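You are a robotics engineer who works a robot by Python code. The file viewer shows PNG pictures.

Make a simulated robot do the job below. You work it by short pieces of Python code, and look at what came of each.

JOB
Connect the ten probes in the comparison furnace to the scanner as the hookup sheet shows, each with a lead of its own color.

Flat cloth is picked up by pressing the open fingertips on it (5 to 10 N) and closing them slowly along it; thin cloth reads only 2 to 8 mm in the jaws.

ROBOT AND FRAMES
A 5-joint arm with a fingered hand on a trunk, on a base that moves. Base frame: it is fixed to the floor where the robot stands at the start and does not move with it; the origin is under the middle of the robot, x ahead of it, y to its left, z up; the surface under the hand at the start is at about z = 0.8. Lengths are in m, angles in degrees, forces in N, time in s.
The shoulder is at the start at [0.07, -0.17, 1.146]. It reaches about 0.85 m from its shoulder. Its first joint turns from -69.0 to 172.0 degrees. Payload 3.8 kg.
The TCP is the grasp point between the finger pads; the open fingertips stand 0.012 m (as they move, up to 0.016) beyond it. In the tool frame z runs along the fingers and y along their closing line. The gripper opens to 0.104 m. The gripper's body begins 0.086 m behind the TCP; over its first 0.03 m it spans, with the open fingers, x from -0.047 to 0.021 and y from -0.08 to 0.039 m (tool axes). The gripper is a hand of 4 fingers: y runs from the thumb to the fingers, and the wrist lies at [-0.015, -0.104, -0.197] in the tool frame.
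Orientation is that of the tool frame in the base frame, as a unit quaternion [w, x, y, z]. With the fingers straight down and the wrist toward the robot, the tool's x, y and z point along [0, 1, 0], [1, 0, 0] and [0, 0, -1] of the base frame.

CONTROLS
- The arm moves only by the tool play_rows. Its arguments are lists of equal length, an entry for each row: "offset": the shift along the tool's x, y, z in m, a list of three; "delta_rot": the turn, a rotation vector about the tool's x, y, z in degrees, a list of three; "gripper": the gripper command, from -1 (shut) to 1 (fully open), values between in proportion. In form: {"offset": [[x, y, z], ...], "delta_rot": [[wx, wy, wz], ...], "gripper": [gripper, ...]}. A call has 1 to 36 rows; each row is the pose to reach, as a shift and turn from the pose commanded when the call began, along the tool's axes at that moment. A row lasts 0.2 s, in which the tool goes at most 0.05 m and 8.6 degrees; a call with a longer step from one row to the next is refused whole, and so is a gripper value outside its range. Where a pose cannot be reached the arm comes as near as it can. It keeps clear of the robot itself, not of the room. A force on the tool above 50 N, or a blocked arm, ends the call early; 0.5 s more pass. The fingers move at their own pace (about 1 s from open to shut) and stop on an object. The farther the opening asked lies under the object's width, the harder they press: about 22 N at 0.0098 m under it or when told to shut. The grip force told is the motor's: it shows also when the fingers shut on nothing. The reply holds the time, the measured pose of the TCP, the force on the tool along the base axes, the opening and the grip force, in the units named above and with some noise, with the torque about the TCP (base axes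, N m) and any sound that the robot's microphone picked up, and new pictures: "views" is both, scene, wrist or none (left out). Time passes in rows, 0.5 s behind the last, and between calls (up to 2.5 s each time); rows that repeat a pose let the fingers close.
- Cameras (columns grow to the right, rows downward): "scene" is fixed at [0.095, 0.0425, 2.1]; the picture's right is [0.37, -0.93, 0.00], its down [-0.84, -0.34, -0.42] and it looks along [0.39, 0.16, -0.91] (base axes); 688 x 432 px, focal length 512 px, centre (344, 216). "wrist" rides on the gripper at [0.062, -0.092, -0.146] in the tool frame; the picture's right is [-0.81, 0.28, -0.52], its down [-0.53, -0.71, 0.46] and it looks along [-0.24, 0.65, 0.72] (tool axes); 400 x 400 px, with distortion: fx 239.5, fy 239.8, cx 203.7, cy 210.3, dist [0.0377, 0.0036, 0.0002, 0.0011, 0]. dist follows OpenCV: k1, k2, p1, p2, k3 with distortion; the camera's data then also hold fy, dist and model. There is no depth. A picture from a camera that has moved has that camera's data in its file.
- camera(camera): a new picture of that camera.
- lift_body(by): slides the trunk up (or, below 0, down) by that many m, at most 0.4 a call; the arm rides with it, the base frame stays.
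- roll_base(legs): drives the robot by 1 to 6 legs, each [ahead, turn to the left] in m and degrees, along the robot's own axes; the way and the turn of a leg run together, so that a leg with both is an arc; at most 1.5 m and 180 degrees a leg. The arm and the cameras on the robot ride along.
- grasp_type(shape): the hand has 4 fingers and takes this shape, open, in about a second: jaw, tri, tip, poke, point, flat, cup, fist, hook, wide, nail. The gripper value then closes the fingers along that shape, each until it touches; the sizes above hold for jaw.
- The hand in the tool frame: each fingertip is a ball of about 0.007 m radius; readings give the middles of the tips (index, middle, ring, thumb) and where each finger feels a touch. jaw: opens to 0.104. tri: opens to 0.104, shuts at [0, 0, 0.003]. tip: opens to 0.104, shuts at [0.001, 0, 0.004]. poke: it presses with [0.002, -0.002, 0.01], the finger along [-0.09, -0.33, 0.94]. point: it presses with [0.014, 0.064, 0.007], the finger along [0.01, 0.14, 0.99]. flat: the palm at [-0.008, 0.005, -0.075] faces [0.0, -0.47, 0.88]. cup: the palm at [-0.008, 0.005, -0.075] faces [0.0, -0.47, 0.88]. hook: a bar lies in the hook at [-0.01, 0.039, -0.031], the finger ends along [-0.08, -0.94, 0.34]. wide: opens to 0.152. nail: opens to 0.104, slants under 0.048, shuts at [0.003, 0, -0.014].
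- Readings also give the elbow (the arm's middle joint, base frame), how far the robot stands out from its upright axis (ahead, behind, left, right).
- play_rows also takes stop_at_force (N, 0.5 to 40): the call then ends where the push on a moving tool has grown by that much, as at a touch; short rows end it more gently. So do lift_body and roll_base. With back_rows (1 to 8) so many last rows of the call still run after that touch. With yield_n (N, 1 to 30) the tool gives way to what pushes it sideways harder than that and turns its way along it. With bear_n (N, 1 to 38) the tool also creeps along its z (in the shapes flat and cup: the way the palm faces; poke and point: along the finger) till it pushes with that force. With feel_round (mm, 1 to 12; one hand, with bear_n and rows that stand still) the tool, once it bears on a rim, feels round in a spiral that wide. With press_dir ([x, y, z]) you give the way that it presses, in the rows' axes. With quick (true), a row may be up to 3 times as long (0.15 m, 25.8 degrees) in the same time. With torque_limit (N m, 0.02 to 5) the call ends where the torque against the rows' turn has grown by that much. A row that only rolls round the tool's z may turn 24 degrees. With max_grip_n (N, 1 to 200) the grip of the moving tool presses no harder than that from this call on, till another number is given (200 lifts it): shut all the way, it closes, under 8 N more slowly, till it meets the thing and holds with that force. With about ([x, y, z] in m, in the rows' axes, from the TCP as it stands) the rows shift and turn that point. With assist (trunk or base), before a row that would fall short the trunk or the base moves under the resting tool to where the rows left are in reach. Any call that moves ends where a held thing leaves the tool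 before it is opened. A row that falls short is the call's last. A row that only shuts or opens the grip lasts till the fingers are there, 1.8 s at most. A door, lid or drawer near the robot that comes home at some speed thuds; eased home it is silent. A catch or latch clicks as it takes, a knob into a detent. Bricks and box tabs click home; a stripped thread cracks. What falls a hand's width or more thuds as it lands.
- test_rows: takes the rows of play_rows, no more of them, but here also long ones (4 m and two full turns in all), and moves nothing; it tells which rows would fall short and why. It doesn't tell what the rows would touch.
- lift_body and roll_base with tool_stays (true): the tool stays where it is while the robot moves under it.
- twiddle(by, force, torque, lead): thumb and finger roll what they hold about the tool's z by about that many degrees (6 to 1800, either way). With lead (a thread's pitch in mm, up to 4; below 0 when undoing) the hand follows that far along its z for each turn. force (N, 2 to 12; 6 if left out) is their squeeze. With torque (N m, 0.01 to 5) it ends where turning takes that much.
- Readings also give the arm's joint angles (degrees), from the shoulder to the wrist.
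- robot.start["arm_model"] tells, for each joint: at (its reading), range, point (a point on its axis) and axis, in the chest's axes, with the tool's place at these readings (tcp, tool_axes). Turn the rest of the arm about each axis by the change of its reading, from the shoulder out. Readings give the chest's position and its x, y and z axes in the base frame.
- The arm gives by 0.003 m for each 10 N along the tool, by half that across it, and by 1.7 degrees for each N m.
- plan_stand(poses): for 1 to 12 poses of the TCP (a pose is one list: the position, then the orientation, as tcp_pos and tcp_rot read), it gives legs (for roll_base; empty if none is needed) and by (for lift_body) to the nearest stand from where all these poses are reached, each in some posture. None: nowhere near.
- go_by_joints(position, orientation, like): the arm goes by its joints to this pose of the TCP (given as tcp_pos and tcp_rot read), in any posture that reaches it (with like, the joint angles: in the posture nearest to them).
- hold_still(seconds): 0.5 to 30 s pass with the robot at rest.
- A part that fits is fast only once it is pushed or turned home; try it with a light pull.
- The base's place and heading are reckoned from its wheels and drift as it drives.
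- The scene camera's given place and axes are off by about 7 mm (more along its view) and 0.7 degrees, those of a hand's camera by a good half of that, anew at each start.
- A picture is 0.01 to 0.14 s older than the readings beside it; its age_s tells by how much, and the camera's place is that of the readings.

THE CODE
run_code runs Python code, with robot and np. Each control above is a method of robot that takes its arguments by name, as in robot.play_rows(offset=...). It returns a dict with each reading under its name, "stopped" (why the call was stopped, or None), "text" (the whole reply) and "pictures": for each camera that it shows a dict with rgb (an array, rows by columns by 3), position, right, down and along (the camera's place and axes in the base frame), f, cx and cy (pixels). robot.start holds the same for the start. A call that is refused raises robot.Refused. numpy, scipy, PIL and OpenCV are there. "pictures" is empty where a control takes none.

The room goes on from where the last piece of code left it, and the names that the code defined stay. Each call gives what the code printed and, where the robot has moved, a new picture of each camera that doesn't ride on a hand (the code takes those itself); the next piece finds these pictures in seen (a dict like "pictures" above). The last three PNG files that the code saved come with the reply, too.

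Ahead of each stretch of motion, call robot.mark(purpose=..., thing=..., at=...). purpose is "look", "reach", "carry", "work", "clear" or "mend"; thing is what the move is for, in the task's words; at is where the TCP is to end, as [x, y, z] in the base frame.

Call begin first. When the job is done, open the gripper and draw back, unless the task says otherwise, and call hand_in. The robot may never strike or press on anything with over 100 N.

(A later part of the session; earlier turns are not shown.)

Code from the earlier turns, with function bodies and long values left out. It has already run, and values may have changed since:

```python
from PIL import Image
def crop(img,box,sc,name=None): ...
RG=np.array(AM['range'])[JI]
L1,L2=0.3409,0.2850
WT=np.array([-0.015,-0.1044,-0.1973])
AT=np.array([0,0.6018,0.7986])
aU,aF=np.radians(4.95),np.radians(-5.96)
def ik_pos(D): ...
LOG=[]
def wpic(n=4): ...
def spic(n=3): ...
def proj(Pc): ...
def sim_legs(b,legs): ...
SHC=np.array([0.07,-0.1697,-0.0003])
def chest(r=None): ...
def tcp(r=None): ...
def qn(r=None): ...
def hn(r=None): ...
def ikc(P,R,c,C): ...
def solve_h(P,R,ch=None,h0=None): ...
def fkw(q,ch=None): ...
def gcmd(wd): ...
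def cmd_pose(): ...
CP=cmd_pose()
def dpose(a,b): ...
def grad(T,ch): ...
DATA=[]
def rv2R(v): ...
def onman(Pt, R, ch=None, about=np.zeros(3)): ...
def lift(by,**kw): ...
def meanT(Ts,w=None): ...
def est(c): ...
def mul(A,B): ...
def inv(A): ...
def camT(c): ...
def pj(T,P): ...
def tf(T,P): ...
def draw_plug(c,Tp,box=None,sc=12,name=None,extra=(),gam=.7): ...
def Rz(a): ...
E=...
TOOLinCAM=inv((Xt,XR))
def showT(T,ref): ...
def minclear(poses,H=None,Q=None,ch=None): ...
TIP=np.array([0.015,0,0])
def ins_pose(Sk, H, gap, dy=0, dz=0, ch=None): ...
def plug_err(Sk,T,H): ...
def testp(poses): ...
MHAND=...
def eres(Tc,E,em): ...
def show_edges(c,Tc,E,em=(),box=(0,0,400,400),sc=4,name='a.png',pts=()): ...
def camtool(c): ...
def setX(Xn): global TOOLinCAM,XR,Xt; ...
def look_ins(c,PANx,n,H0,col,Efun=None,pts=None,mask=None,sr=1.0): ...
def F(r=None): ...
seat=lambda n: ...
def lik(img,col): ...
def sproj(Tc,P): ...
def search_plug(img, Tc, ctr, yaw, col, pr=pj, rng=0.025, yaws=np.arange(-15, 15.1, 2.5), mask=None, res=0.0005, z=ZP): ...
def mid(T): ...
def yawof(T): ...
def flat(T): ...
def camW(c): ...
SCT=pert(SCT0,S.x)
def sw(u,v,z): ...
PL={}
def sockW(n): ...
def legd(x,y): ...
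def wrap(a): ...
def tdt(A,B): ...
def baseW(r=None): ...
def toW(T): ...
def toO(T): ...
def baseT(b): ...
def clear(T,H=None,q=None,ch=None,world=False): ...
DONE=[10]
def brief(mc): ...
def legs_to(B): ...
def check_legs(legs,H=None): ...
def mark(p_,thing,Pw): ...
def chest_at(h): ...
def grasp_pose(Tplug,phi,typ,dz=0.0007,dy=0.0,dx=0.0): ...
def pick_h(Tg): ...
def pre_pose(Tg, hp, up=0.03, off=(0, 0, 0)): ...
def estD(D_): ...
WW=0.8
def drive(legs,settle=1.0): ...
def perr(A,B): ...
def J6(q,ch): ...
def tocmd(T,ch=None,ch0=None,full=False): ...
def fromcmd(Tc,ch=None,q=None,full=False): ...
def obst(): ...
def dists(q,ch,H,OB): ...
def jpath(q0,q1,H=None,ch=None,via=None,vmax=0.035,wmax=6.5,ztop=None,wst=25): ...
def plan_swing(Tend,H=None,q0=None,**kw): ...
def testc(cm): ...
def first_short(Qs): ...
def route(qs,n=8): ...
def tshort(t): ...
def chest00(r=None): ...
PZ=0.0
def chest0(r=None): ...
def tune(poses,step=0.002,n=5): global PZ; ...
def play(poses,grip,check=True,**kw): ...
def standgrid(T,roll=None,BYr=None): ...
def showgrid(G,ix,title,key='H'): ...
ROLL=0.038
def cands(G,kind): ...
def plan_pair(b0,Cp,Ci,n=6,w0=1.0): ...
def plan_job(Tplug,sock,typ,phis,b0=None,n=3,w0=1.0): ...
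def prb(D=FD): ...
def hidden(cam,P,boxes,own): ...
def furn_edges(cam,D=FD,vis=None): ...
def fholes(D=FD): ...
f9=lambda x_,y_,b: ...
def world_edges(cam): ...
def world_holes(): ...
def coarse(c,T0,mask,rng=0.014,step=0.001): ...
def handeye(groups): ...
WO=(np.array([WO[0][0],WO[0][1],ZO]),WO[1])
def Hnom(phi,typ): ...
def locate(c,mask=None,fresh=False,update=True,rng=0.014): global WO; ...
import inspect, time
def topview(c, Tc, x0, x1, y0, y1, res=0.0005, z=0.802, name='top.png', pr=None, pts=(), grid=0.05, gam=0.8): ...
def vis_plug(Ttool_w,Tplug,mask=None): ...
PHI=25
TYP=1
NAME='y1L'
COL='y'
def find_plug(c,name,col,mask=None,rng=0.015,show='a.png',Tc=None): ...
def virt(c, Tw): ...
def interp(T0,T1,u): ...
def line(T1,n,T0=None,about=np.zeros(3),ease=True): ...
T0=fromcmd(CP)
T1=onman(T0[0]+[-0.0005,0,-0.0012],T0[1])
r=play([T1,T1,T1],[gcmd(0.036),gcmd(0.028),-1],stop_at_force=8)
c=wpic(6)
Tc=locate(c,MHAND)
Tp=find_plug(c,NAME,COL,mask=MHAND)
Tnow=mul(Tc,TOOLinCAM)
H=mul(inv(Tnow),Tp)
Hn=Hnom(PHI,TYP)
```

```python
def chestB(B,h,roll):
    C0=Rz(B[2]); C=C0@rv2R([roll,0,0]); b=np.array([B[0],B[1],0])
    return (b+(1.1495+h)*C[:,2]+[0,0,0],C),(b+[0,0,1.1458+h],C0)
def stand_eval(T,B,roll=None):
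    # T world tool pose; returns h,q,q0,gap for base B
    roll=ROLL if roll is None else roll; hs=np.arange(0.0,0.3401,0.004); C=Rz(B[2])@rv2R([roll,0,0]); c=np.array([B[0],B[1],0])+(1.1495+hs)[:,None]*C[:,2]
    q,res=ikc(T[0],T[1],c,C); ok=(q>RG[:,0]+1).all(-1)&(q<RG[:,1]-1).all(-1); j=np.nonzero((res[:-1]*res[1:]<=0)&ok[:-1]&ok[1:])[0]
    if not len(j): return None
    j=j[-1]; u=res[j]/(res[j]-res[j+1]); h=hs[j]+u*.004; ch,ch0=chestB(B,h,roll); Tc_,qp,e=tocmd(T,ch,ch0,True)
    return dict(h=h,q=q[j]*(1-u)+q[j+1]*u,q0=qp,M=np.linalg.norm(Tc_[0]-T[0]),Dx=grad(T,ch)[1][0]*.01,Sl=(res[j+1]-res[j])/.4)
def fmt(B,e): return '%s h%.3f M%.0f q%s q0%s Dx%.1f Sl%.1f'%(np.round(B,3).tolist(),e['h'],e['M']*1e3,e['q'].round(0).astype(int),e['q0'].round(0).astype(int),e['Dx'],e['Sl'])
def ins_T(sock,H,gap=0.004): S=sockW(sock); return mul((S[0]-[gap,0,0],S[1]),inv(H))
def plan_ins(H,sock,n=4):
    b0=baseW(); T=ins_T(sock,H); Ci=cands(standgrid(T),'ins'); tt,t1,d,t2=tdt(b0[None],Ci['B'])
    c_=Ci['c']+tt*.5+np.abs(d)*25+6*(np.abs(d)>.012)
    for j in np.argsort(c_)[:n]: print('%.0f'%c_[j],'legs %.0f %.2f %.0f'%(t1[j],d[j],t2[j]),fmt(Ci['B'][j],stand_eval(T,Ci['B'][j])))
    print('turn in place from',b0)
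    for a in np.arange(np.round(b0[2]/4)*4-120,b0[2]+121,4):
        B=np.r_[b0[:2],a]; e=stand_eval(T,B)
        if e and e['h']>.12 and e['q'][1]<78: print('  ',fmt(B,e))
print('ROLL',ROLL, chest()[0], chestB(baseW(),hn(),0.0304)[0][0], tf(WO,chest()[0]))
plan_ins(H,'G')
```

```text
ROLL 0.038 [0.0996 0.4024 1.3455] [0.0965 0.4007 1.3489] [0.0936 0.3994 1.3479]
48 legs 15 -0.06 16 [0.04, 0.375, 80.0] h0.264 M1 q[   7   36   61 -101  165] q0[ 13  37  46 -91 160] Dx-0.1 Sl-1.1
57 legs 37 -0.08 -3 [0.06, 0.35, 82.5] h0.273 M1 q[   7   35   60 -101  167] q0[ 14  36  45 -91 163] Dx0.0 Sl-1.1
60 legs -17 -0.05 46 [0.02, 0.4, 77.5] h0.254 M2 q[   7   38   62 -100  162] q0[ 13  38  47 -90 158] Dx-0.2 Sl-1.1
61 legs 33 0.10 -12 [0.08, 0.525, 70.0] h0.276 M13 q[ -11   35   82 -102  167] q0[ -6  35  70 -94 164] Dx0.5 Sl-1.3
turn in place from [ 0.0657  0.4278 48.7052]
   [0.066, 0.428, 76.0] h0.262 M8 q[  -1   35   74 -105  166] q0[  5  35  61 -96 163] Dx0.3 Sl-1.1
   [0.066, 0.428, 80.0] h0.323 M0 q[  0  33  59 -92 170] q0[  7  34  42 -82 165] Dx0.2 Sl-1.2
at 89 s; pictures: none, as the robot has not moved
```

```python
def stage_q(B,h,sock,H,gap=0.06,dz=0.015,dy=0.0,roll=None):
    ch,_=chestB(B,h,ROLL if roll is None else roll); S=sockW(sock); T=ins_pose(S,H,gap,dy,dz,ch); q=ikc(*T,*ch)[0]
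    print('stage q',q.round(0),'plug',*plug_err(S,T,H)); return q
def check_legs_q(legs,q,h,H=None,roll=None):
    path=sim_legs(baseW(),legs); roll=ROLL if roll is None else roll; cs=[]; Ps=[]
    for b in path:
        ch=chestB(b,h,roll)[0]; T=fkw(q,ch); cs.append(clear(T,H,q,ch,world=True)); Ps.append(T[0])
    print('legs',np.round(legs,3).tolist(),'end',path[-1],'hand',np.round(Ps[::10],2).tolist(),'leg dist %.3f'%legd(path[:,0],path[:,1]).min(),'max bx %.3f'%path[:,0].max(),'clear',brief({k:min(c_[k] for c_ in cs) for k in cs[0]}))
SOCK='G'; B=np.r_[baseW()[:2],75.8]
for roll in (0.022,0.03,0.038): print(roll,fmt(B,stand_eval(ins_T(SOCK,H),B,roll)))
e=stand_eval(ins_T(SOCK,H),B,0.03); hi=e['h']; qs=stage_q(B,hi,SOCK,H,gap=0.055,dz=0.015,roll=0.03)
legs=legs_to(B); check_legs_q(legs,qs,hi,H,0.03)
q0=qn(); ch=chest_at(hi); Q,poses=jpath(q0,qs,H,ch); print(len(Q),Q.min(0).round(0),Q.max(0).round(0),brief(minclear(poses,H,Q,ch))); print([tf(WO,T[0]).round(3).tolist() for T in poses[::2]])
```

```text
0.022 [0.066, 0.428, 75.8] h0.267 M5 q[   1   35   68 -100  165] q0[  5  35  60 -95 162] Dx0.1 Sl-1.1
0.03 [0.066, 0.428, 75.8] h0.263 M6 q[   0   35   71 -103  166] q0[  5  35  61 -96 162] Dx0.2 Sl-1.1
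0.038 [0.066, 0.428, 75.8] h0.259 M9 q[  -1   35   75 -105  166] q0[  5  35  62 -97 162] Dx0.3 Sl-1.1
stage q [  -7.   32.   87. -113.  170.] plug [-0.055  0.     0.015] [ 0.68  0.83 -0.21]
legs [[0.0, 27.095]] end [ 0.0657  0.4278 75.8   ] hand [[0.63, 0.28, 0.87], [0.65, 0.42, 0.87], [0.63, 0.55, 0.87]] leg dist 0.467 max bx 0.066 clear {'table': (0.058, 13), 'probeL': (0.047, 12)}
21 [ -38.   32.   81. -113.  110.] [ -7.  60.  98.  -9. 170.] {'table': (0.048, 0, 6), 'scan': (0.0, 2, 0), 'probeL': (0.057, 13, 0)}
[[0.714, 0.293, 0.876], [0.702, 0.294, 0.868], [0.69, 0.294, 0.863], [0.682, 0.292, 0.862], [0.677, 0.29, 0.862], [0.673, 0.287, 0.863], [0.668, 0.284, 0.863], [0.66, 0.281, 0.863], [0.649, 0.278, 0.864], [0.635, 0.278, 0.866], [0.626, 0.28, 0.869]]
at 89 s; pictures: none, as the robot has not moved
```

```python
B=np.r_[baseW()[:2],76.5]; e=stand_eval(ins_T(SOCK,H),B,0.026); hi=round(e['h'],3); print(fmt(B,e))
qs=stage_q(B,hi,SOCK,H,gap=0.04,dz=0.012,roll=0.026); legs=legs_to(B); check_legs_q(legs,qs,hi,H,0.026)
mark('carry','left plug of the yellow lead, to probe G',ins_T(SOCK,H,-0.015)[0])
r=lift(hi-hn()); print(F())
poses=plan_swing(fkw(qs),H)
c=wpic(4); draw_plug(c,mul(TOOLinCAM,H),sc=8,name='a.png')
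```

```text
[0.066, 0.428, 76.5] h0.276 M5 q[  1  35  67 -99 166] q0[  5  35  57 -93 163] Dx0.2 Sl-1.1
stage q [  -5.   32.   80. -108.  170.] plug [-0.04  -0.     0.012] [ 0.25  0.29 -0.07]
legs [[0.0, 27.795]] end [ 0.0657  0.4278 76.5   ] hand [[0.64, 0.27, 0.87], [0.66, 0.41, 0.87], [0.65, 0.55, 0.87]] leg dist 0.467 max bx 0.066 clear {'table': (0.054, 1), 'probeL': (0.032, 12)}
{'clock': 90.1, 'grip_width': 0.0218, 'finger_force': 21.9, 'wrist_force': [0.1, -0.2, -0.7], 'ft_torque': [0.04, -0.03, 0.01]} tcp [0.7192 0.2884 0.8871] q [-37.3  59.7  79.7  -6.3 107.2] h0.276
    touch : [[0.0008, 0.0124, 0.0021], None, None, [0.0024, -0.0125, 0.0023]]
    stops so far : 1
  real [0.7197 0.2869 0.8886] tilt [ 0.0229 -0.0204] res0 -0.79 err [ 0.0012 -0.0008 -0.0001] [ 0.24 -0.3   0.01]
[ 0.1 -0.2 -0.7]
rows 21 q0 [-38.  60.  81.  -7. 108.] q1 [  -5.   32.   80. -108.  170.] qmin [ -38.   32.   80. -108.  109.] qmax [ -5.  60.  95.  -9. 170.] clear {'table': (0.05, 0, 14), 'scan': (0.002, 2, 0), 'probeL': (0.057, 13, 0)}
  path [[0.712, 0.297, 0.889], [0.689, 0.294, 0.873], [0.681, 0.285, 0.868], [0.677, 0.276, 0.865], [0.662, 0.266, 0.863], [0.64, 0.265, 0.865], [0.64, 0.265, 0.865]]
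   every row is in reach
at 91 s; pictures: scene, a.png
```

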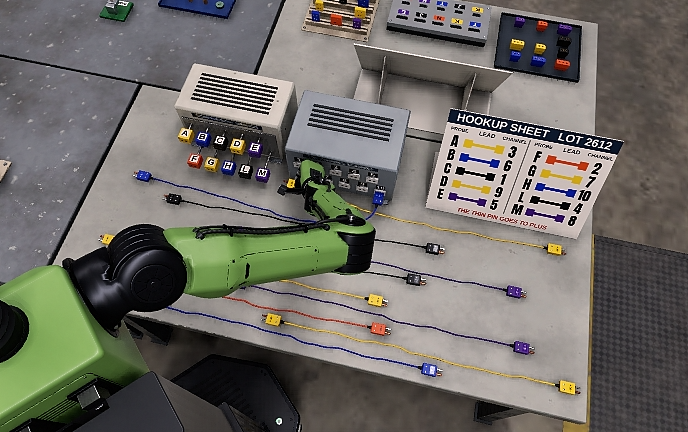

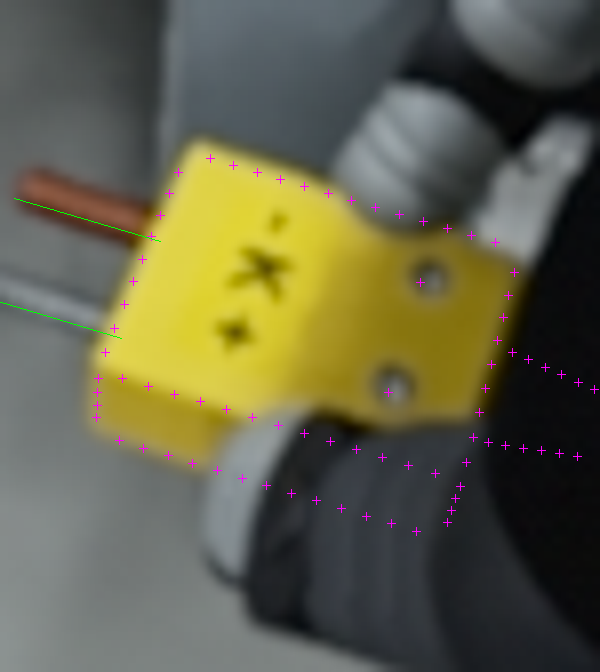

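```python
r=play(poses,-1); print(F())
if not r['stopped']:
    check_legs(legs,H); r=drive(legs); print(F())
c=wpic(6); Tc=locate(c,MHAND,fresh=True); crop(c['rgb'],(0,0,400,400),2,'b.png'); draw_plug(c,mul(TOOLinCAM,H),sc=8,name='a.png')
```

```text
{'clock': 95.4, 'grip_width': 0.0218, 'finger_force': 22.3, 'wrist_force': [-0.8, 1.0, -1.2], 'ft_torque': [0.04, 0.01, 0.01]} tcp [0.6411 0.2556 0.8613] q [  -5.1   32.4   79.4 -108.1  169.7] h0.276
    touch : [[-0.0003, 0.0116, 0.0028], None, None, [-0.0006, -0.0125, 0.002]]
    joints allow a turn about the tool's z of : [0.0, 0.0]
    stops so far : 1
  real [0.6397 0.2517 0.8613] tilt [ 0.0228 -0.0201] res0 0.00 err [-0.0045 -0.0087 -0.0017] [-0.67  0.69 -0.63]
[-0.6  1.1 -1.2]
legs [[0.0, 27.795]] end [ 0.0657  0.4278 76.5   ] hand [[0.64, 0.26, 0.86], [0.65, 0.55, 0.86]] leg dist 0.467 max bx 0.066
  clear {'table': (0.051, 1), 'probeL': (0.032, 12)}
{'clock': 97.5, 'grip_width': 0.0218, 'finger_force': 21.8, 'wrist_force': [0.1, 0.1, -0.9], 'ft_torque': [0.02, -0.02, 0.04]} tcp [0.6563 0.5499 0.8595] q [  -2.9   32.5   75.2 -104.7  168. ] h0.276
    touch : [[0.0006, 0.0117, 0.0033], None, None, [-0.0004, -0.0135, 0.0013]]
    stops so far : 1
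  real [0.6542 0.547  0.8599] tilt [ 0.0138 -0.0036] res0 -0.57
  base [ 0.0639  0.4247 76.0052] roll 0.0143 pitch 0.0000 q [  -2.9   32.4   75.4 -104.7  168.1]
[ 0.1 -0.   0.1]
coarse [0. 0. 0.] 12.0
{'ne': 406, 'holes': ['6+', 'D+', 'D-', 'G+', 'G-'], 'mad': 0.27, 'shift': array([ 1.9,  1.2, -0.7]), 'rot': array([-0.2 , -0.04, -0.58]), 'sd': array([0.08, 0.07, 0.17])}
  WO change at hand [ 1.9  1.2 -0.7] yaw -0.58
at 98 s; pictures: scene, b.png, a.png
```

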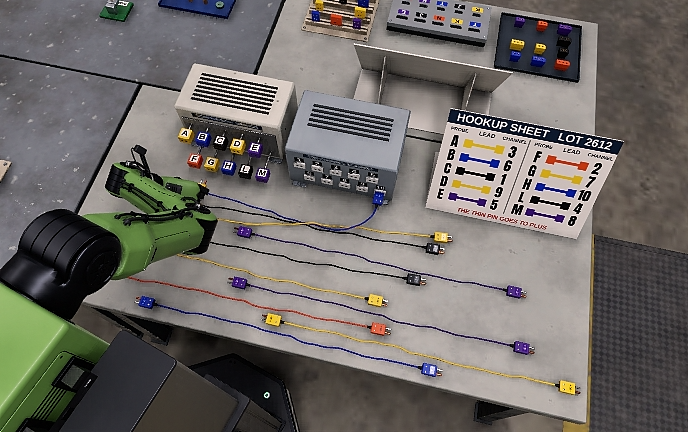

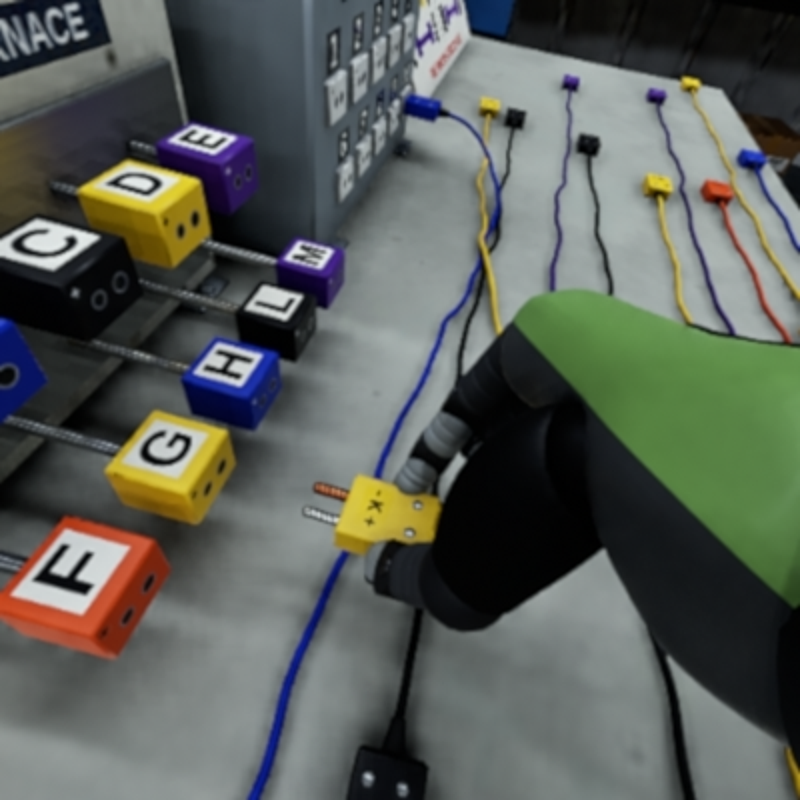

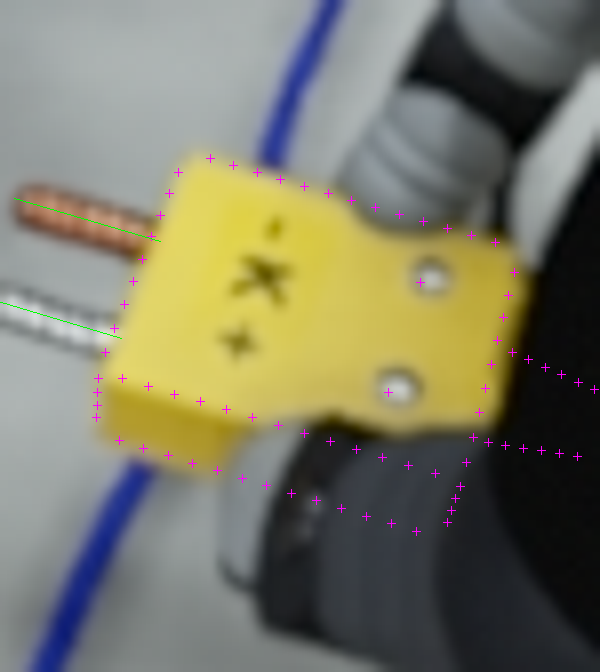

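```python
def virtS(c,sock): return virt(c,sockW(sock))   # socket in the frame in which the commands act
def show_ins(c,sock,H,hs=None):
    Sv=virtS(c,sock); print('now: pins',*plug_err(sockW(sock),mul(c['Tw'],TOOLinCAM),H))
    sol=solve_h(*mul((tf(Sv,[0.008,0,0]),Sv[1]),inv(H))); print('h now %.3f'%hn(),sol)
    for h in (hs or [hn()]):
        ch=chest_at(h)
        for g_ in (0.01,0,-0.015,-0.025):
            T=ins_pose(Sv,H,g_,ch=ch); q=ikc(*T,*ch)[0]; print('  h%.3f gap'%h,g_,'rot',plug_err(Sv,T,H)[1],'q',q.round(0))
    return Sv
Sv=show_ins(c,SOCK,H)
E=world_edges(c['Tw']) if callable(world_edges) else None
show_edges(c,c['Tw'],E,box=(0,130,220,350),sc=4,name='a.png',pts=list(pj(c['Tw'],[sockW(k)[0]+[0,s_*.00555,0] for k in 'FGHL' for s_ in(1,-1)])))
```

```text
now: pins [-0.0397  0.0006  0.0063] [-0.18  0.49 -0.94]
h now 0.276 [(np.float64(0.277), array([  3.5,  35.5,  61.1, -95. , 163.1]))]
  h0.276 gap 0.01 rot [ 0.06  0.06 -0.01] q [  -1.   34.   69. -100.  166.]
  h0.276 gap 0 rot [-0.02 -0.02  0.  ] q [  0.  34.  67. -99. 165.]
  h0.276 gap -0.015 rot [-0.08 -0.07  0.01] q [  2.  35.  63. -96. 164.]
  h0.276 gap -0.025 rot [-0.06 -0.05  0.  ] q [  4.  36.  61. -95. 163.]
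Traceback (most recent call last):
  File "code96", line 11, in <module>
    E=world_edges(c['Tw']) if callable(world_edges) else None
      ~~~~~~~~~~~^^^^^^^^^
  File "code71", line 3, in world_edges
    E=[(e[0]+P0W,)+tuple(e[1:]) for e in scan_edges(cam-P0W)]
                                                    ~~~^~~~
ValueError: setting an array element with a sequence. The requested array has an inhomogeneous shape after 2 dimensions. The detected shape was (2, 3) + inhomogeneous part.
at 98 s; pictures: none, as the robot has not moved
```

```python
def look_ins(sock,H,n=4,name='a.png',mask=None,fresh=False):
    c=wpic(n); Tc=locate(c,MHAND if mask is None else mask,fresh=fresh); S=sockW(sock); Tt=mul(Tc,TOOLinCAM); e=plug_err(S,Tt,H); print('pins',(e[0]*1000).round(1),'rot',e[1],'F',F())
    Tp=mul(TOOLinCAM,H); ctr=proj(tf(Tp,[0.0,0,0])); box=(int(ctr[0])-45,int(ctr[1])-45,int(ctr[0])+45,int(ctr[1])+45)
    holes=list(pj(Tc,[S[0]+[0,s_*.00555,0] for s_ in(1,-1)]))
    if name: draw_plug(c,Tp,box=box,sc=8,name=name,extra=holes)
    return c
T1=ins_pose(Sv,H,0.006,dz=0.0); P_=line(T1,4,about=tf(H,TIP)); print(brief(minclear(P_,H)))
r=play(P_,-1); c=look_ins(SOCK,H)
```

```text
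{'table': (0.044, 1, 3), 'probeL': (0.013, 13, 3)}
{'clock': 99.7, 'grip_width': 0.0218, 'finger_force': 21.6, 'wrist_force': [0.6, 1.0, 0.5], 'ft_torque': [-0.02, 0.03, -0.01]} tcp [0.689  0.5467 0.8528] q [ -0.3  34.3  68.2 -98.9 165.7] h0.276
    touch : [[-0.0001, 0.0125, 0.0024], None, None, [-0.0001, -0.0131, 0.0013]]
    joints allow a turn about the tool's z of : [0.0, 0.0]
    stops so far : 1
  real [0.6869 0.5458 0.8525] tilt [ 0.0137 -0.0037] res0 0.03 err [ 0.     -0.0022 -0.0005] [ 0.02 -0.16 -0.02]
{'ne': 413, 'holes': ['D+', 'D-'], 'mad': 0.28, 'shift': array([-0.1, -0.4,  0.8]), 'rot': array([-0.12, -0.02,  0.01]), 'sd': array([0.06, 0.07, 0.11])}
  WO change at hand [-0.1 -0.4  0.8] yaw 0.01
pins [-5.7 -1.   1.9] rot [ 0.15 -0.26  0.1 ] F [0.7 0.9 0.5]
at 100 s; pictures: scene, a.png
```

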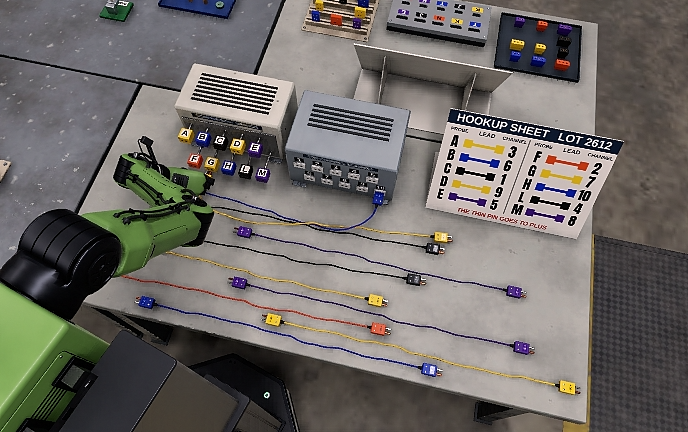

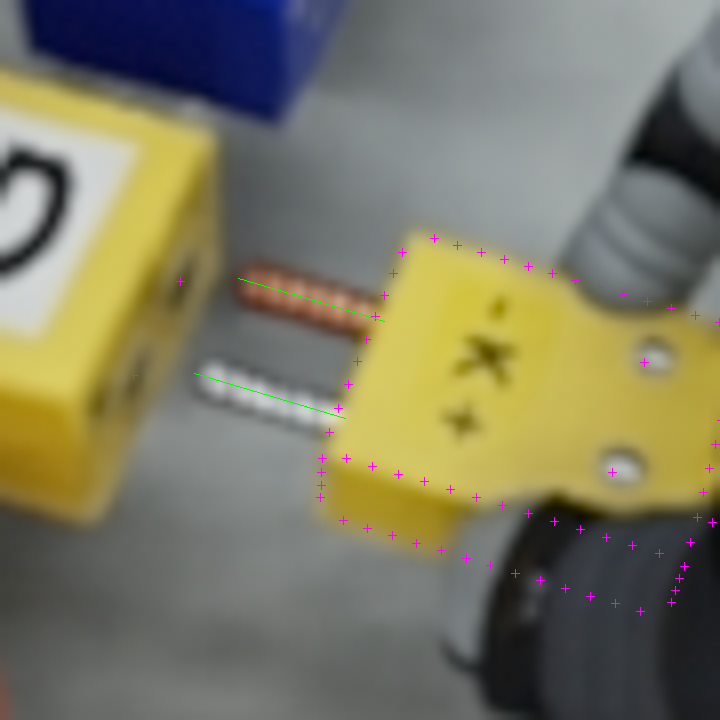

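```python
def ins_rows(c,sock,H,end=-0.0245,dy=0.0,dz=0.0,ff=0.002,step=0.0025):
    Sv=virtS(c,sock); T0=fromcmd(CP); e0=plug_err(Sv,T0,H)[0]; g0=-e0[0]; ga=min(g0-0.001,max(0.002,g0-0.004))
    gs=np.r_[ga,np.linspace(ga,end,int(np.ceil((ga-end)/step))+1)[1:]]
    return [ins_pose(Sv,H,g_,dy,dz+ff*np.clip((-g_-0.004)/0.018,0,1)) for g_ in gs],Sv
def insert(c,sock,H,lim=19,**kw):
    P_,Sv=ins_rows(c,sock,H,**kw); r=play(P_,-1,stop_at_force=lim); print('F',F(),'cmd gap',plug_err(Sv,fromcmd(CP),H)[0]); return r
mark('work','yellow plug into probe G',ins_T(SOCK,H,-0.015)[0])
r=insert(c,SOCK,H,dy=-0.0003,dz=0.0003); c=look_ins(SOCK,H)
```

```text
{'clock': 102.6, 'grip_width': 0.0215, 'finger_force': 22.7, 'wrist_force': [-11.9, -3.9, -2.0], 'ft_torque': [0.04, 0.04, -0.05]} tcp [0.712  0.5467 0.8534] q [  4.1  35.3  60.2 -95.3 162.6] h0.276
    touch : [[0.0003, 0.0135, 0.0027], None, None, [-0.002, -0.0132, 0.002]]
    joints allow a turn about the tool's z of : [0.0, 0.0]
    heard : snap
    stops so far : 1
  real [0.7121 0.5449 0.8529] tilt [ 0.0117 -0.0037] res0 0.03 err [-0.0053 -0.0037 -0.0004] [-0.2   0.23 -0.23]
F [-12.4  -2.   -2. ] cmd gap [ 0.0242 -0.001   0.0033]
{'ne': 377, 'holes': ['D+', 'D-'], 'mad': 0.3, 'shift': array([-0.1,  0.7, -0.7]), 'rot': array([-0.12,  0.01,  0.07]), 'sd': array([0.06, 0.08, 0.11])}
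  WO change at hand [-0.1  0.7 -0.7] yaw 0.07
pins [17.8 -0.7  0.3] rot [-0.35  0.45 -0.21] F [-12.4  -2.   -2. ]
at 103 s; pictures: scene, a.png
```

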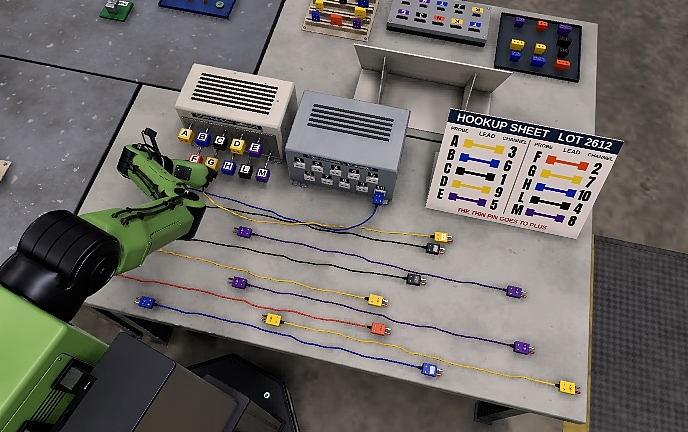

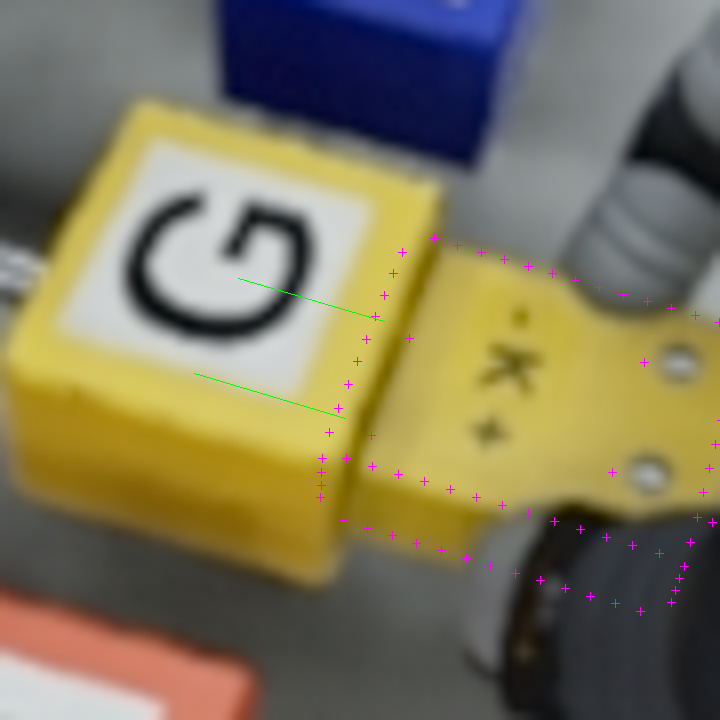

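```python
DONE.append('G'); ROLL=0.025
s=spic(4); topview(s,SCT,0.28,0.85,-0.55,0.95,res=0.001,pr=sproj,name='a.png',grid=0.1,z=0.806)
out=plan_job(PL['p1L'],'M',1,(20,28,36))
```

```text
from [ 0.0646  0.4314 75.4986]
phi 20
58 pick [0.04, 0.175, 75.0] h0.15 M13 [-29  50 113 -65 111] | legs 0 0.08 -0 | ins [0.06, 0.25, 75.0] h0.27 M5 [   8   34   62 -100  158] Dx-0.0 Sl-1.0
59 pick [0.04, 0.175, 77.5] h0.15 M12 [-34  55 113 -64 120] | legs -2 0.08 -0 | ins [0.06, 0.25, 75.0] h0.27 M5 [   8   34   62 -100  158] Dx-0.0 Sl-1.0
60 pick [0.0, 0.2, 72.5] h0.19 M13 [-25  46 100 -53 105] | legs -0 0.13 -2 | ins [0.04, 0.325, 70.0] h0.28 M5 [  5  35  62 -94 156] Dx-0.1 Sl-1.1
phi 28
67 pick [-0.02, 0.1, 77.5] h0.19 M13 [-15  43  89 -46 107] | legs -0 0.18 0 | ins [0.02, 0.275, 77.5] h0.27 M2 [  3  38  59 -92 165] Dx-0.2 Sl-1.3
67 pick [-0.02, 0.125, 75.0] h0.19 M13 [-16  43  91 -45 105] | legs 0 0.16 -0 | ins [0.02, 0.275, 75.0] h0.23 M4 [   3   39   68 -100  162] Dx-0.1 Sl-1.2
67 pick [0.0, 0.125, 75.0] h0.16 M13 [-20  45  99 -51 108] | legs 0 0.16 -0 | ins [0.04, 0.275, 75.0] h0.23 M6 [   1   38   73 -103  164] Dx0.1 Sl-1.1
phi 36
82 pick [0.02, 0.65, 35.0] h0.17 M14 [-42  64  78  16 109] | legs 0 0.00 10 | ins [0.02, 0.65, 45.0] h0.19 M7 [-19  51  88 -82 160] Dx-0.1 Sl-1.7
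83 pick [0.02, 0.65, 35.0] h0.17 M14 [-42  64  78  16 109] | legs 0 0.00 12 | ins [0.02, 0.65, 47.5] h0.21 M6 [-21  51  84 -78 163] Dx-0.0 Sl-1.7
84 pick [0.0, 0.65, 35.0] h0.16 M14 [-42  67  78  16 113] | legs 0 0.00 12 | ins [0.0, 0.65, 47.5] h0.21 M5 [-17  50  80 -76 160] Dx-0.2 Sl-1.6
at 103 s; pictures: a.png
```

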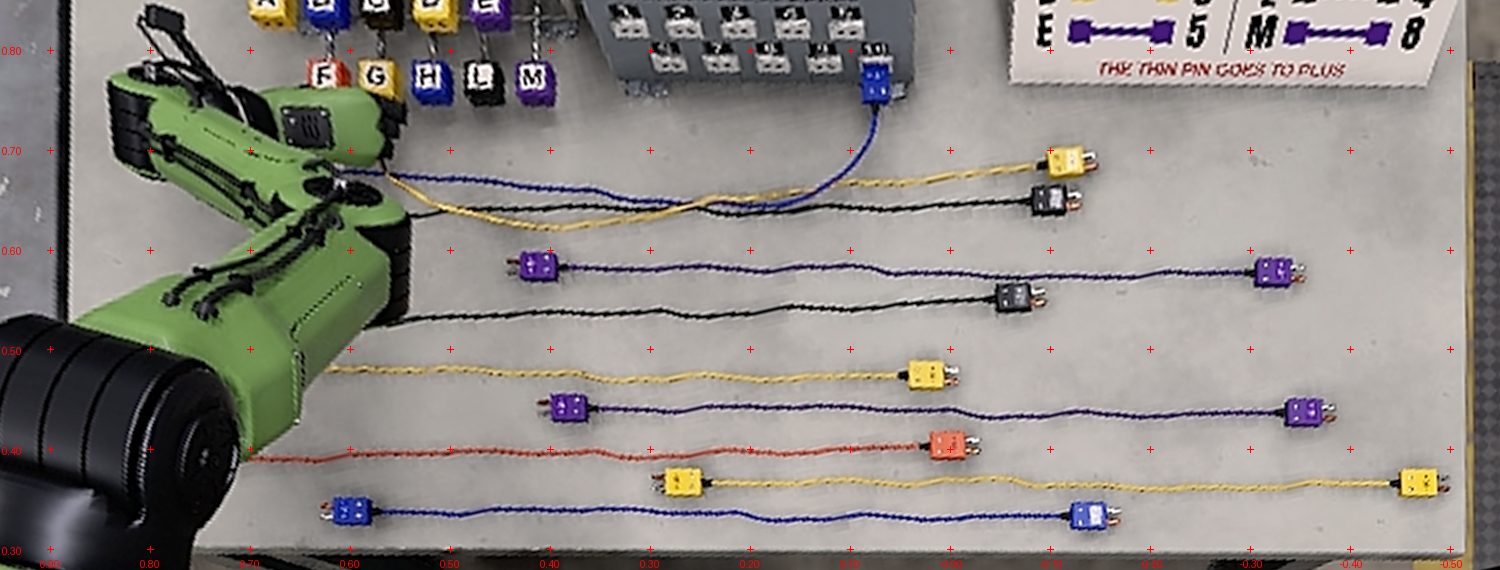

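```python
def ikb(W,a,xx):
    q1,q2,q4,e1,e2,n=ik_pos(W); dot=lambda u,v:(u*v).sum(-1)
    q6=np.arctan2(dot(e1,a),dot(e2,a))-q4; q6=(q6+np.pi)%(2*np.pi)-np.pi
    q7=np.arctan2(dot(np.cross(n,xx),a),dot(n,xx))
    return np.degrees(np.stack([q1,q2,q4,q6,q7],-1)),np.degrees(np.arcsin(np.clip(dot(n,a),-1,1)))
def ikB(P,R,Bs,h,roll,z0=1.1495):
    # P (...,3) or (3,), Bs (...,3), h (...)
    ps=np.radians(Bs[...,2]); cs,sn=np.cos(ps),np.sin(ps); Rr=rv2R([roll,0,0])
    def loc(v): v=np.broadcast_to(v,ps.shape+(3,)); return np.stack([cs*v[...,0]+sn*v[...,1],-sn*v[...,0]+cs*v[...,1],v[...,2]],-1)@Rr
    W=loc(P+R@WT-Bs*[1,1,0])-SHC; W=W-np.stack(np.broadcast_arrays(0.,0.,z0+h),-1)
    return ikb(W,loc(R@AT),loc(R[:,0]))
HG2=np.arange(0.04,0.3351,0.0155)
def evalB(T,Bs,kind,roll=None):
    roll=ROLL if roll is None else roll; P,R=T; N=len(Bs)
    with np.errstate(all='ignore'):
        q,res=ikB(P,R,np.repeat(Bs[:,None],len(HG2),1),np.broadcast_to(HG2,(N,len(HG2))),roll)
    ok=(q>RG[:,0]+2).all(-1)&(q<RG[:,1]-2).all(-1)&(q[...,2]>28)&(q[...,1]<78)
    q1,q2=np.radians(q[...,0]),np.radians(q[...,1]); ok&=1.1495+HG2+L1*(np.sin(aU)*np.sin(q1)-np.cos(aU)*np.cos(q1)*np.cos(q2))>0.93
    cr=(res[:,:-1]*res[:,1:]<=0)&ok[:,:-1]&ok[:,1:]; I=np.nonzero(cr.any(1)&(legd(Bs[:,0],Bs[:,1])>.35)&(Bs[:,0]<.085))[0]; j=cr.shape[1]-1-cr[I,::-1].argmax(1)
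    out=np.full(N,np.inf); hh=np.full(N,np.nan)
    if not len(I): return out,hh
    r0,r1=res[I,j],res[I,j+1]; h=HG2[j]+r0/(r0-r1)*.0155; B=Bs[I]; f=lambda P_=P,R_=R,B_=B:ikB(P_,R_,B_,h,roll)[1]; q=ikB(P,R,B,h,roll)[0]; b=f()
    gp=np.stack([(f(P_=P+e*1e-4)-b)/1e-4 for e in np.eye(3)],-1); gr=np.stack([(f(R_=rv2R(e*1e-4)@R)-b)/1e-4 for e in np.eye(3)],-1); sl=np.abs(r1-r0)/.0155
    dh=(np.abs(f(B_=B+[0,0,.1])-b)*10+np.abs(gp[:,0])*.01)/sl
    ps=np.radians(B[:,2]); dth=-roll*np.stack([np.cos(ps),np.sin(ps),0*ps],-1); dp=np.cross(dth,P-B*[1,1,0])+[0,0,-.0037]
    lam=((gp*dp).sum(1)+(gr*dth).sum(1))/((gp*gp).sum(1)+(gr*gr).sum(1)/WW**2); off=lam[:,None]*gp+np.cross(lam[:,None]*gr/WW**2,R@WT)
    with np.errstate(all='ignore'): q0=ikB(P+off,R,B,h,0.,1.1458)[0]
    M=np.abs(lam)*np.linalg.norm(gp,axis=1); mg=np.minimum(np.minimum(q,q0)-RG[:,0],RG[:,1]-np.maximum(q,q0)).min(1)
    cost=dh*700+np.clip(12-mg,0,None)*1.5+np.clip(4-mg,0,None)*10+np.clip(48-q0[:,2],0,None)+np.clip(np.maximum(q,q0)[:,1]-60,0,None)+np.clip(-.15-B[:,0],0,None)*60+np.clip(M-.014,0,None)*1500+np.clip(M-.021,0,None)*6000
    if kind=='pick': cost+=np.clip(h-.21,0,None)*300+np.clip(.09-h,0,None)*200+np.clip(sl-150,0,None)*.1
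    else: cost+=np.clip(h-.30,0,None)*700+np.clip(.17-h,0,None)*150+np.abs(gp[:,0])*.08
    out[I]=np.where(np.isfinite(cost),cost,np.inf); hh[I]=h; return out,hh
def arc_end(b,d,t):
    a=np.radians(b[2]+t/2); ch=d*np.sinc(np.radians(t)/2/np.pi); return np.stack([b[0]+ch*np.cos(a),b[1]+ch*np.sin(a),b[2]+t+0*d],-1)
def arcs(dd=0.01,dt=1.0,dmax=0.7,tmax=70):
    D,T_=np.meshgrid(np.arange(-round(dmax/dd),round(dmax/dd)+1)*dd,np.arange(-round(tmax/dt),round(tmax/dt)+1)*dt); D,T_=D.ravel(),T_.ravel()
    k=(np.abs(D)<1e-9)|(np.abs(D)>.025); k&=(np.abs(T_)<1e-9)|(np.abs(T_)>1.9)|(np.abs(D)>0); D,T_=D[k],T_[k]
    return D,T_,np.abs(D)*25+np.abs(T_)*.25+10*(np.abs(D)+np.abs(T_)>0)
def plan_arcs(Tplug,sock,typ,phis,b0=None,n=2,K=40):
    b0=baseW() if b0 is None else b0; D,T_,cm=arcs(); D2,T2,cm2=arcs(.02,1.5,.6,90); out=[]
    for phi in phis:
        Hn=Hnom(phi,typ); Tp=mul(Tplug,inv(Hn)); Ti=ins_T(sock,Hn,-0.005); Bs=arc_end(b0,D,T_); c_,hp=evalB(Tp,Bs,'pick'); c_=c_+cm; res=[]; taken=[]
        for i in np.argsort(c_)[:3000]:
            if not np.isfinite(c_[i]) or len(taken)>=K: break
            if any(abs(D[i]-D[k])<.035 and abs(T_[i]-T_[k])<3.5 for k in taken): continue
            taken.append(i); B2=arc_end(Bs[i],D2,T2); c2,hi=evalB(Ti,B2,'ins'); dh=np.nan_to_num(hi-hp[i]); c2=c2+cm2+np.clip(.06-dh,0,None)*200+np.clip(dh-.15,0,None)*100; j=c2.argmin()
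            if np.isfinite(c2[j]): res.append((c_[i]+c2[j],phi,[D[i],T_[i]],Bs[i],[D2[j],T2[j]],B2[j]))
        for x in sorted(res,key=lambda x:x[0])[:n]:
            print(len(out),'c%.0f phi%d'%x[:2],'arc',np.round(x[2],2),fmt(x[3],stand_eval(Tp,x[3])),'\n      arc',np.round(x[4],2),fmt(x[5],stand_eval(Ti,x[5]))); out.append(x)
    return out
t0=time.time(); out=plan_arcs(PL['p1L'],'M',1,(16,22,28)); print(time.time()-t0)
```

```text
0 c52 phi16 arc [-0.22 -4.  ] [0.002, 0.221, 71.499] h0.201 M14 q[-25  45  99 -55 101] q0[-24  44  95 -50 101] Dx1.0 Sl-0.8 
      arc [ 0.18 -7.5 ] [0.07, 0.387, 63.999] h0.297 M7 q[  2  33  66 -94 151] q0[  6  33  56 -88 148] Dx-0.0 Sl-1.1
1 c53 phi16 arc [-0.24  0.  ] [0.004, 0.199, 75.499] h0.200 M13 q[-27  47  99 -56 107] q0[-27  46  95 -51 106] Dx1.0 Sl-0.8 
      arc [  0.18 -10.5 ] [0.065, 0.368, 64.999] h0.290 M6 q[  4  33  65 -95 151] q0[  8  33  56 -89 148] Dx-0.0 Sl-1.1
2 c53 phi22 arc [-0.3  2. ] [-0.005, 0.14, 77.499] h0.195 M13 q[-21  45  94 -52 107] q0[-20  44  89 -47 107] Dx0.9 Sl-0.8 
      arc [ 0.2 -6. ] [0.048, 0.332, 71.499] h0.297 M2 q[  3  35  60 -90 159] q0[  7  35  49 -84 156] Dx-0.1 Sl-1.2
3 c53 phi22 arc [-0.28 -2.  ] [-0.01, 0.162, 73.499] h0.200 M14 q[-18  42  93 -50 101] q0[-18  41  89 -46 101] Dx0.9 Sl-0.7 
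      arc [ 0.18 -3.  ] [0.045, 0.333, 70.499] h0.284 M3 q[  3  35  63 -93 158] q0[  7  36  53 -87 155] Dx-0.1 Sl-1.2
4 c60 phi28 arc [-0.35  0.  ] [-0.023, 0.093, 75.499] h0.194 M14 q[-10  39  86 -45 100] q0[ -9  38  81 -41 100] Dx0.9 Sl-0.7 
      arc [0.2 0. ] [0.027, 0.286, 75.499] h0.254 M2 q[  3  38  64 -95 163] q0[  7  39  54 -89 160] Dx-0.1 Sl-1.2
5 c60 phi28 arc [-0.31  0.  ] [-0.013, 0.131, 75.499] h0.176 M13 q[-20  46  95 -47 109] q0[-20  45  91 -43 110] Dx0.9 Sl-0.7 
      arc [ 0.16 -1.5 ] [0.029, 0.286, 73.999] h0.230 M3 q[   3   39   70 -100  162] q0[  6  39  61 -94 159] Dx-0.0 Sl-1.2
23.972760677337646
at 103 s; pictures: none, as the robot has not moved
```

```python
def pre_q(Tplug,phi,typ,B,up=0.025,roll=None):
    roll=ROLL if roll is None else roll; Tg=toW(grasp_pose(Tplug,phi,typ,dz=0.0005)); e=stand_eval(Tg,B,roll); ch=chestB(B,e['h'],roll)[0]
    T=onman(Tg[0]+[0,0,up],Tg[1],ch); q=ikc(*T,*ch)[0]; print('pre: h%.3f'%e['h'],'turn',dpose(T,Tg)[1],'q',q.round(0),'clear',brief(clear(T,None,q,ch,world=True))); return q,e['h']
def release_rows(c,sock,H,back=0.03,up=0.04,unload=0.0065,wd=0.033):
    T0=fromcmd(CP); Sv=virtS(c,sock); ax=inv(WO)[1]@[1,0,0]; Z=np.array([0,0,1.])
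    T1=onman(T0[0]-ax*unload-Z*0.001,T0[1]); P_=[T1,T1]+[onman(T1[0]-ax*back*a+Z*up*b,T1[1]) for a,b in((.1,.22),(.45,.6),(1,1))]
    return P_,[-1,gcmd(wd),gcmd(wd),gcmd(wd),gcmd(wd)]
def leave(c,sock,H,qnext,via=(0,0,0.02),go=False,wd2=0.040,**kw):
    P_,G_=release_rows(c,sock,H,**kw); q0=ikc(*P_[-1],*chest())[0]; Q,P2=jpath(q0,qnext,None,via=np.array(via))
    print('release clear',brief(minclear(P_[1:])),'\nswing',len(Q),Q.min(0).round(0),Q.max(0).round(0),brief(minclear(P2,None,Q)))
    print('  path',[tf(WO,T[0]).round(3).tolist() for T in [P_[-1]]+P2[::max(1,len(P2)//4)]+P2[-1:]])
    P_=P_+P2; G_=G_+[gcmd(wd2)]*len(P2); print(len(P_),testp(P_)); return P_,G_
JOB=out[3]; NAME='p1L'; COL='p'; PHI=JOB[1]; TYP=1
qp,hp=pre_q(PL[NAME],PHI,TYP,JOB[3]); P_,G_=leave(c,SOCK,H,qp); check_legs_q([JOB[2]],qp,hn())
```

```text
pre: h0.200 turn [ 0.35 -1.2  -0.31] q [-21.  45.  99. -54. 104.] clear {'table': (0.028, 1)}
release clear {'table': (0.044, 1, 0), 'probeL': (0.018, 1, 0), 'plugs': (-0.001, 0, 0)} 
swing 17 [ -21.   36.   79. -107.  104.] [ -3.  45. 100. -54. 164.] {'probeL': (0.059, 0, 1), 'plugs': (0.035, 1, 0)}
  path [[0.674, 0.554, 0.896], [0.675, 0.558, 0.897], [0.671, 0.595, 0.911], [0.661, 0.634, 0.923], [0.65, 0.673, 0.924], [0.64, 0.701, 0.922], [0.64, 0.701, 0.922]]
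22 every row is in reach
legs [[-0.28, -2.0]] end [-0.0103  0.1616 73.4986] hand [[0.65, 0.7, 0.92], [0.62, 0.55, 0.92], [0.59, 0.4, 0.92]] leg dist 0.465 max bx 0.065 clear {}
at 103 s; pictures: scene
```

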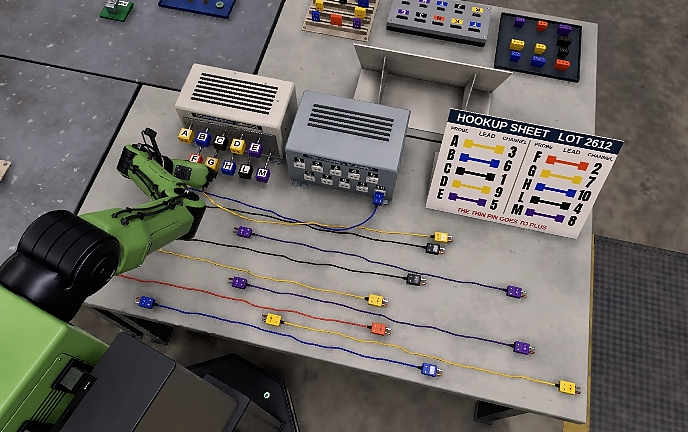

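```python
def short(r):
    P,R=tcp(r); print('t%.1f'%r['clock'],*(['STOPPED:',r['stopped']] if r.get('stopped') else []),'w%.4f'%r['grip_width'],'F',F(r),'q',qn(r).round(0),'h%.3f'%hn(r),*(['HEARD',r['heard']] if 'heard' in r else []))
    known=set(LOG[0].keys())|{'mean force','touch',"joints allow a turn about the tool's z of",'stops so far','heard'}
    for k in r:
        if k not in known and k!='pictures': print('   ',k,':',r[k])
def after(r,aim=None):
    global CP
    CP=cmd_pose(); c_=robot.camera(camera='wrist')['pictures']['wrist']; T=camtool(c_)
    DATA.append(dict(cmd=CP,cam={k:c_[k] for k in('position','right','down','along')},read=LOG[-1]))
    print('   at',tf(WO,T[0]).round(4),'gap%.0f'%(np.linalg.norm(CP[0]-T[0])*1e3),*(('err',(dpose(T,aim)[0]*1e3).round(1)) if aim else ()))
    return T
mark('clear','yellow plug in probe G',tf(WO,P_[4][0])); r=play(P_[:5],G_[:5]); c1=wpic(3)
mark('reach','left plug of the purple lead',toW(grasp_pose(PL[NAME],PHI,TYP))[0])
if not r['stopped']: r=play(P_[5:],G_[5:])
if not r['stopped']: r=drive([JOB[2]])
c=wpic(4); Tc=locate(c,fresh=True)
Image.fromarray(np.hstack([c1['rgb'],c['rgb']]).astype(np.uint8)).resize((1400,700),Image.BICUBIC).save('a.png')
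Tg=grasp_pose(PL[NAME],PHI,TYP,dz=0.0005); print(pick_h(Tg),baseW())
```

```text
t105.4 w0.0342 F [-0.5 -0.6 -0.1] q [  -3.   36.   78. -108.  166.] h0.276
   at [0.6723 0.554  0.8946] gap3 err [-1.9 -0.5 -1.3]
t109.1 w0.0398 F [ 0.2 -0.1 -0.3] q [-20.  45.  99. -55. 104.] h0.276
   at [0.6408 0.7025 0.9215] gap6 err [ 0.9  1.5 -0.8]
t111.7 w0.0398 F [ 0.1 -0.   0.4] q [-20.  46. 104. -59. 104.] h0.276
   at [0.5856 0.404  0.9323] gap22
  base [-0.0105  0.1632 73.4986] roll 0.0391 pitch 0.0001 q [-20.7  46.3 103.7 -59.2 104.2]
coarse [2. 0. 0.] 16.2
{'ne': 285, 'holes': ['A+', 'A-', 'D+', 'D-'], 'mad': 0.22, 'shift': array([0.1, 0.9, 2.3]), 'rot': array([-0.05,  0.73, -0.21]), 'sd': array([0.35, 0.29, 0.54])}
  WO change at hand [2.1 0.9 2.3] yaw -0.21
[(np.float64(0.179), array([-20. ,  44.2, 100.1, -55.7, 102.5]))] [-0.0093  0.1662 73.2905]
at 113 s; pictures: scene, a.png
```

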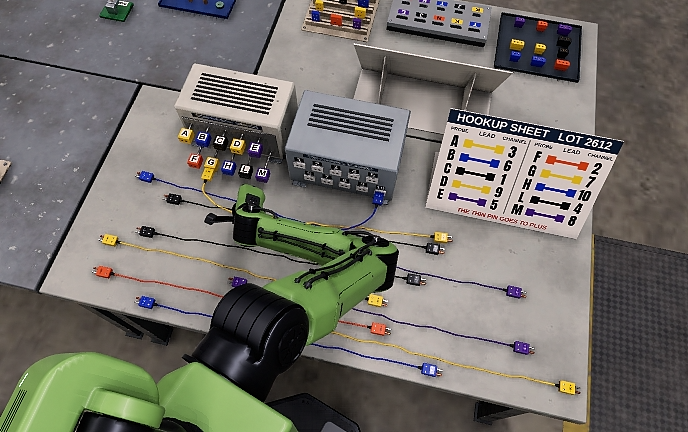

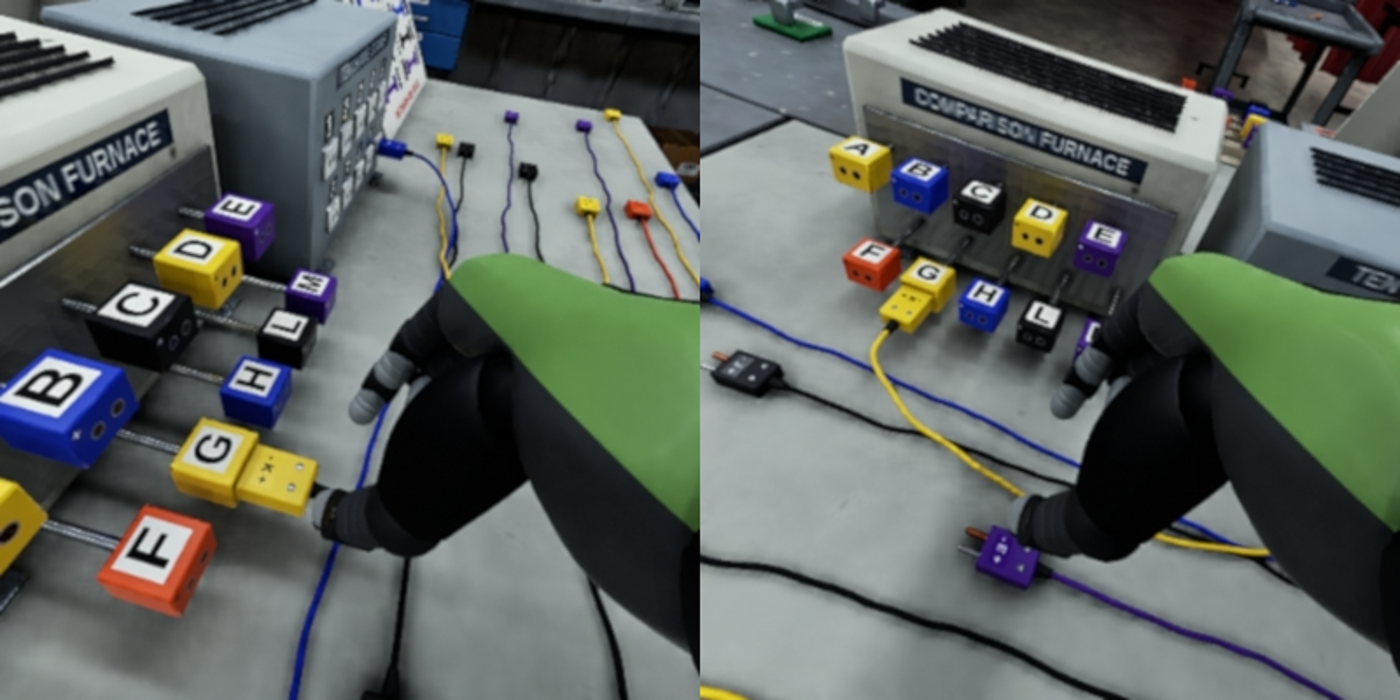

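```python
def pick1(name,col,phi,typ,zmin=0.836,wd=0.040,dy=0.0,loc=True,fresh=False):
    Tg=grasp_pose(PL[name],phi,typ,dz=0.0005,dy=dy); sol=pick_h(Tg); z=toW(fkw(qn()))[0][2]; by=max((sol[0][0] if sol else 0)-hn(),zmin-z); by=min(by,0.86-z); print('h exact',sol,'by %.3f'%by)
    if abs(by)>0.003: r=lift(by)
    return pick_look(name,col,phi,typ,wd,dy,loc,fresh)
def pick_look(name,col,phi,typ,wd=0.040,dy=0.0,loc=True,fresh=False,mask=None):
    c=wpic(4)
    if loc: locate(c,fresh=fresh)
    else: c['Tw']=mul(WO,camT(c))
    PL[name]=find_plug(c,name,col,show=None,mask=mask); Tg=toW(grasp_pose(PL[name],phi,typ,dz=0.0005,dy=dy)); m=tf(PL[name],[-.017,0,0]); Tn=mul(c['Tw'],TOOLinCAM)
    T1=onman(*virt(c,Tg)); print('to go',(dpose(Tg,Tn)[0]*1e3).round(1),dpose(Tg,Tn)[1],'off-square',dpose(T1,virt(c,Tg))[1],'M%.0f'%(np.linalg.norm(tocmd(T1)[0]-T1[0])*1e3),brief(clear(T1)))
    a=topview(c,c['Tw'],m[0]-.06,m[0]+.06,m[1]-.06,m[1]+.06,res=0.0002,name=None,z=0.803,pts=[np.r_[tf(Tg,[0,s_*(wd/2+.007),.007])[:2],.007] for s_ in(1,-1)])
    b=draw_plug(c,mul(inv(c['Tw']),PL[name]),sc=7); im=Image.new('RGB',(a.width+b.width,600)); im.paste(a,(0,0)); im.paste(b,(a.width,0)); im.save('a.png')
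    return c
c=pick1(NAME,COL,PHI,TYP)
```

```text
h exact [(np.float64(0.179), array([-20. ,  44.2, 100.1, -55.7, 102.5]))] by -0.096
t114.4 w0.0398 F [-0.6  0.4 -0.4] q [-21.  46. 103. -58. 104.] h0.180
   at [0.5885 0.4063 0.8349] gap22 err [ 0.8  1.5 -1.6]
{'ne': 277, 'holes': ['1+', '1-', 'D+', 'D-'], 'mad': 0.2, 'shift': array([-1.4, -0.7,  2.6]), 'rot': array([-0.11,  0.63,  0.09]), 'sd': array([0.18, 0.18, 0.36])}
  WO change at hand [-1.4 -0.7  2.6] yaw 0.09
p1L score 0.50 mid [0.5792 0.4113 0.8064] yaw 90.5 moved [-5.5 -1.9  0. ] {'n': 31, 'ns': 1, 'rms': 0.31}
to go [ -7.7  -2.7 -21.9] [ 0.17  0.7  -1.67] off-square [-0.31  1.47  0.42] M20 {'table': (0.001, 0)}
at 114 s; pictures: scene, a.png
```

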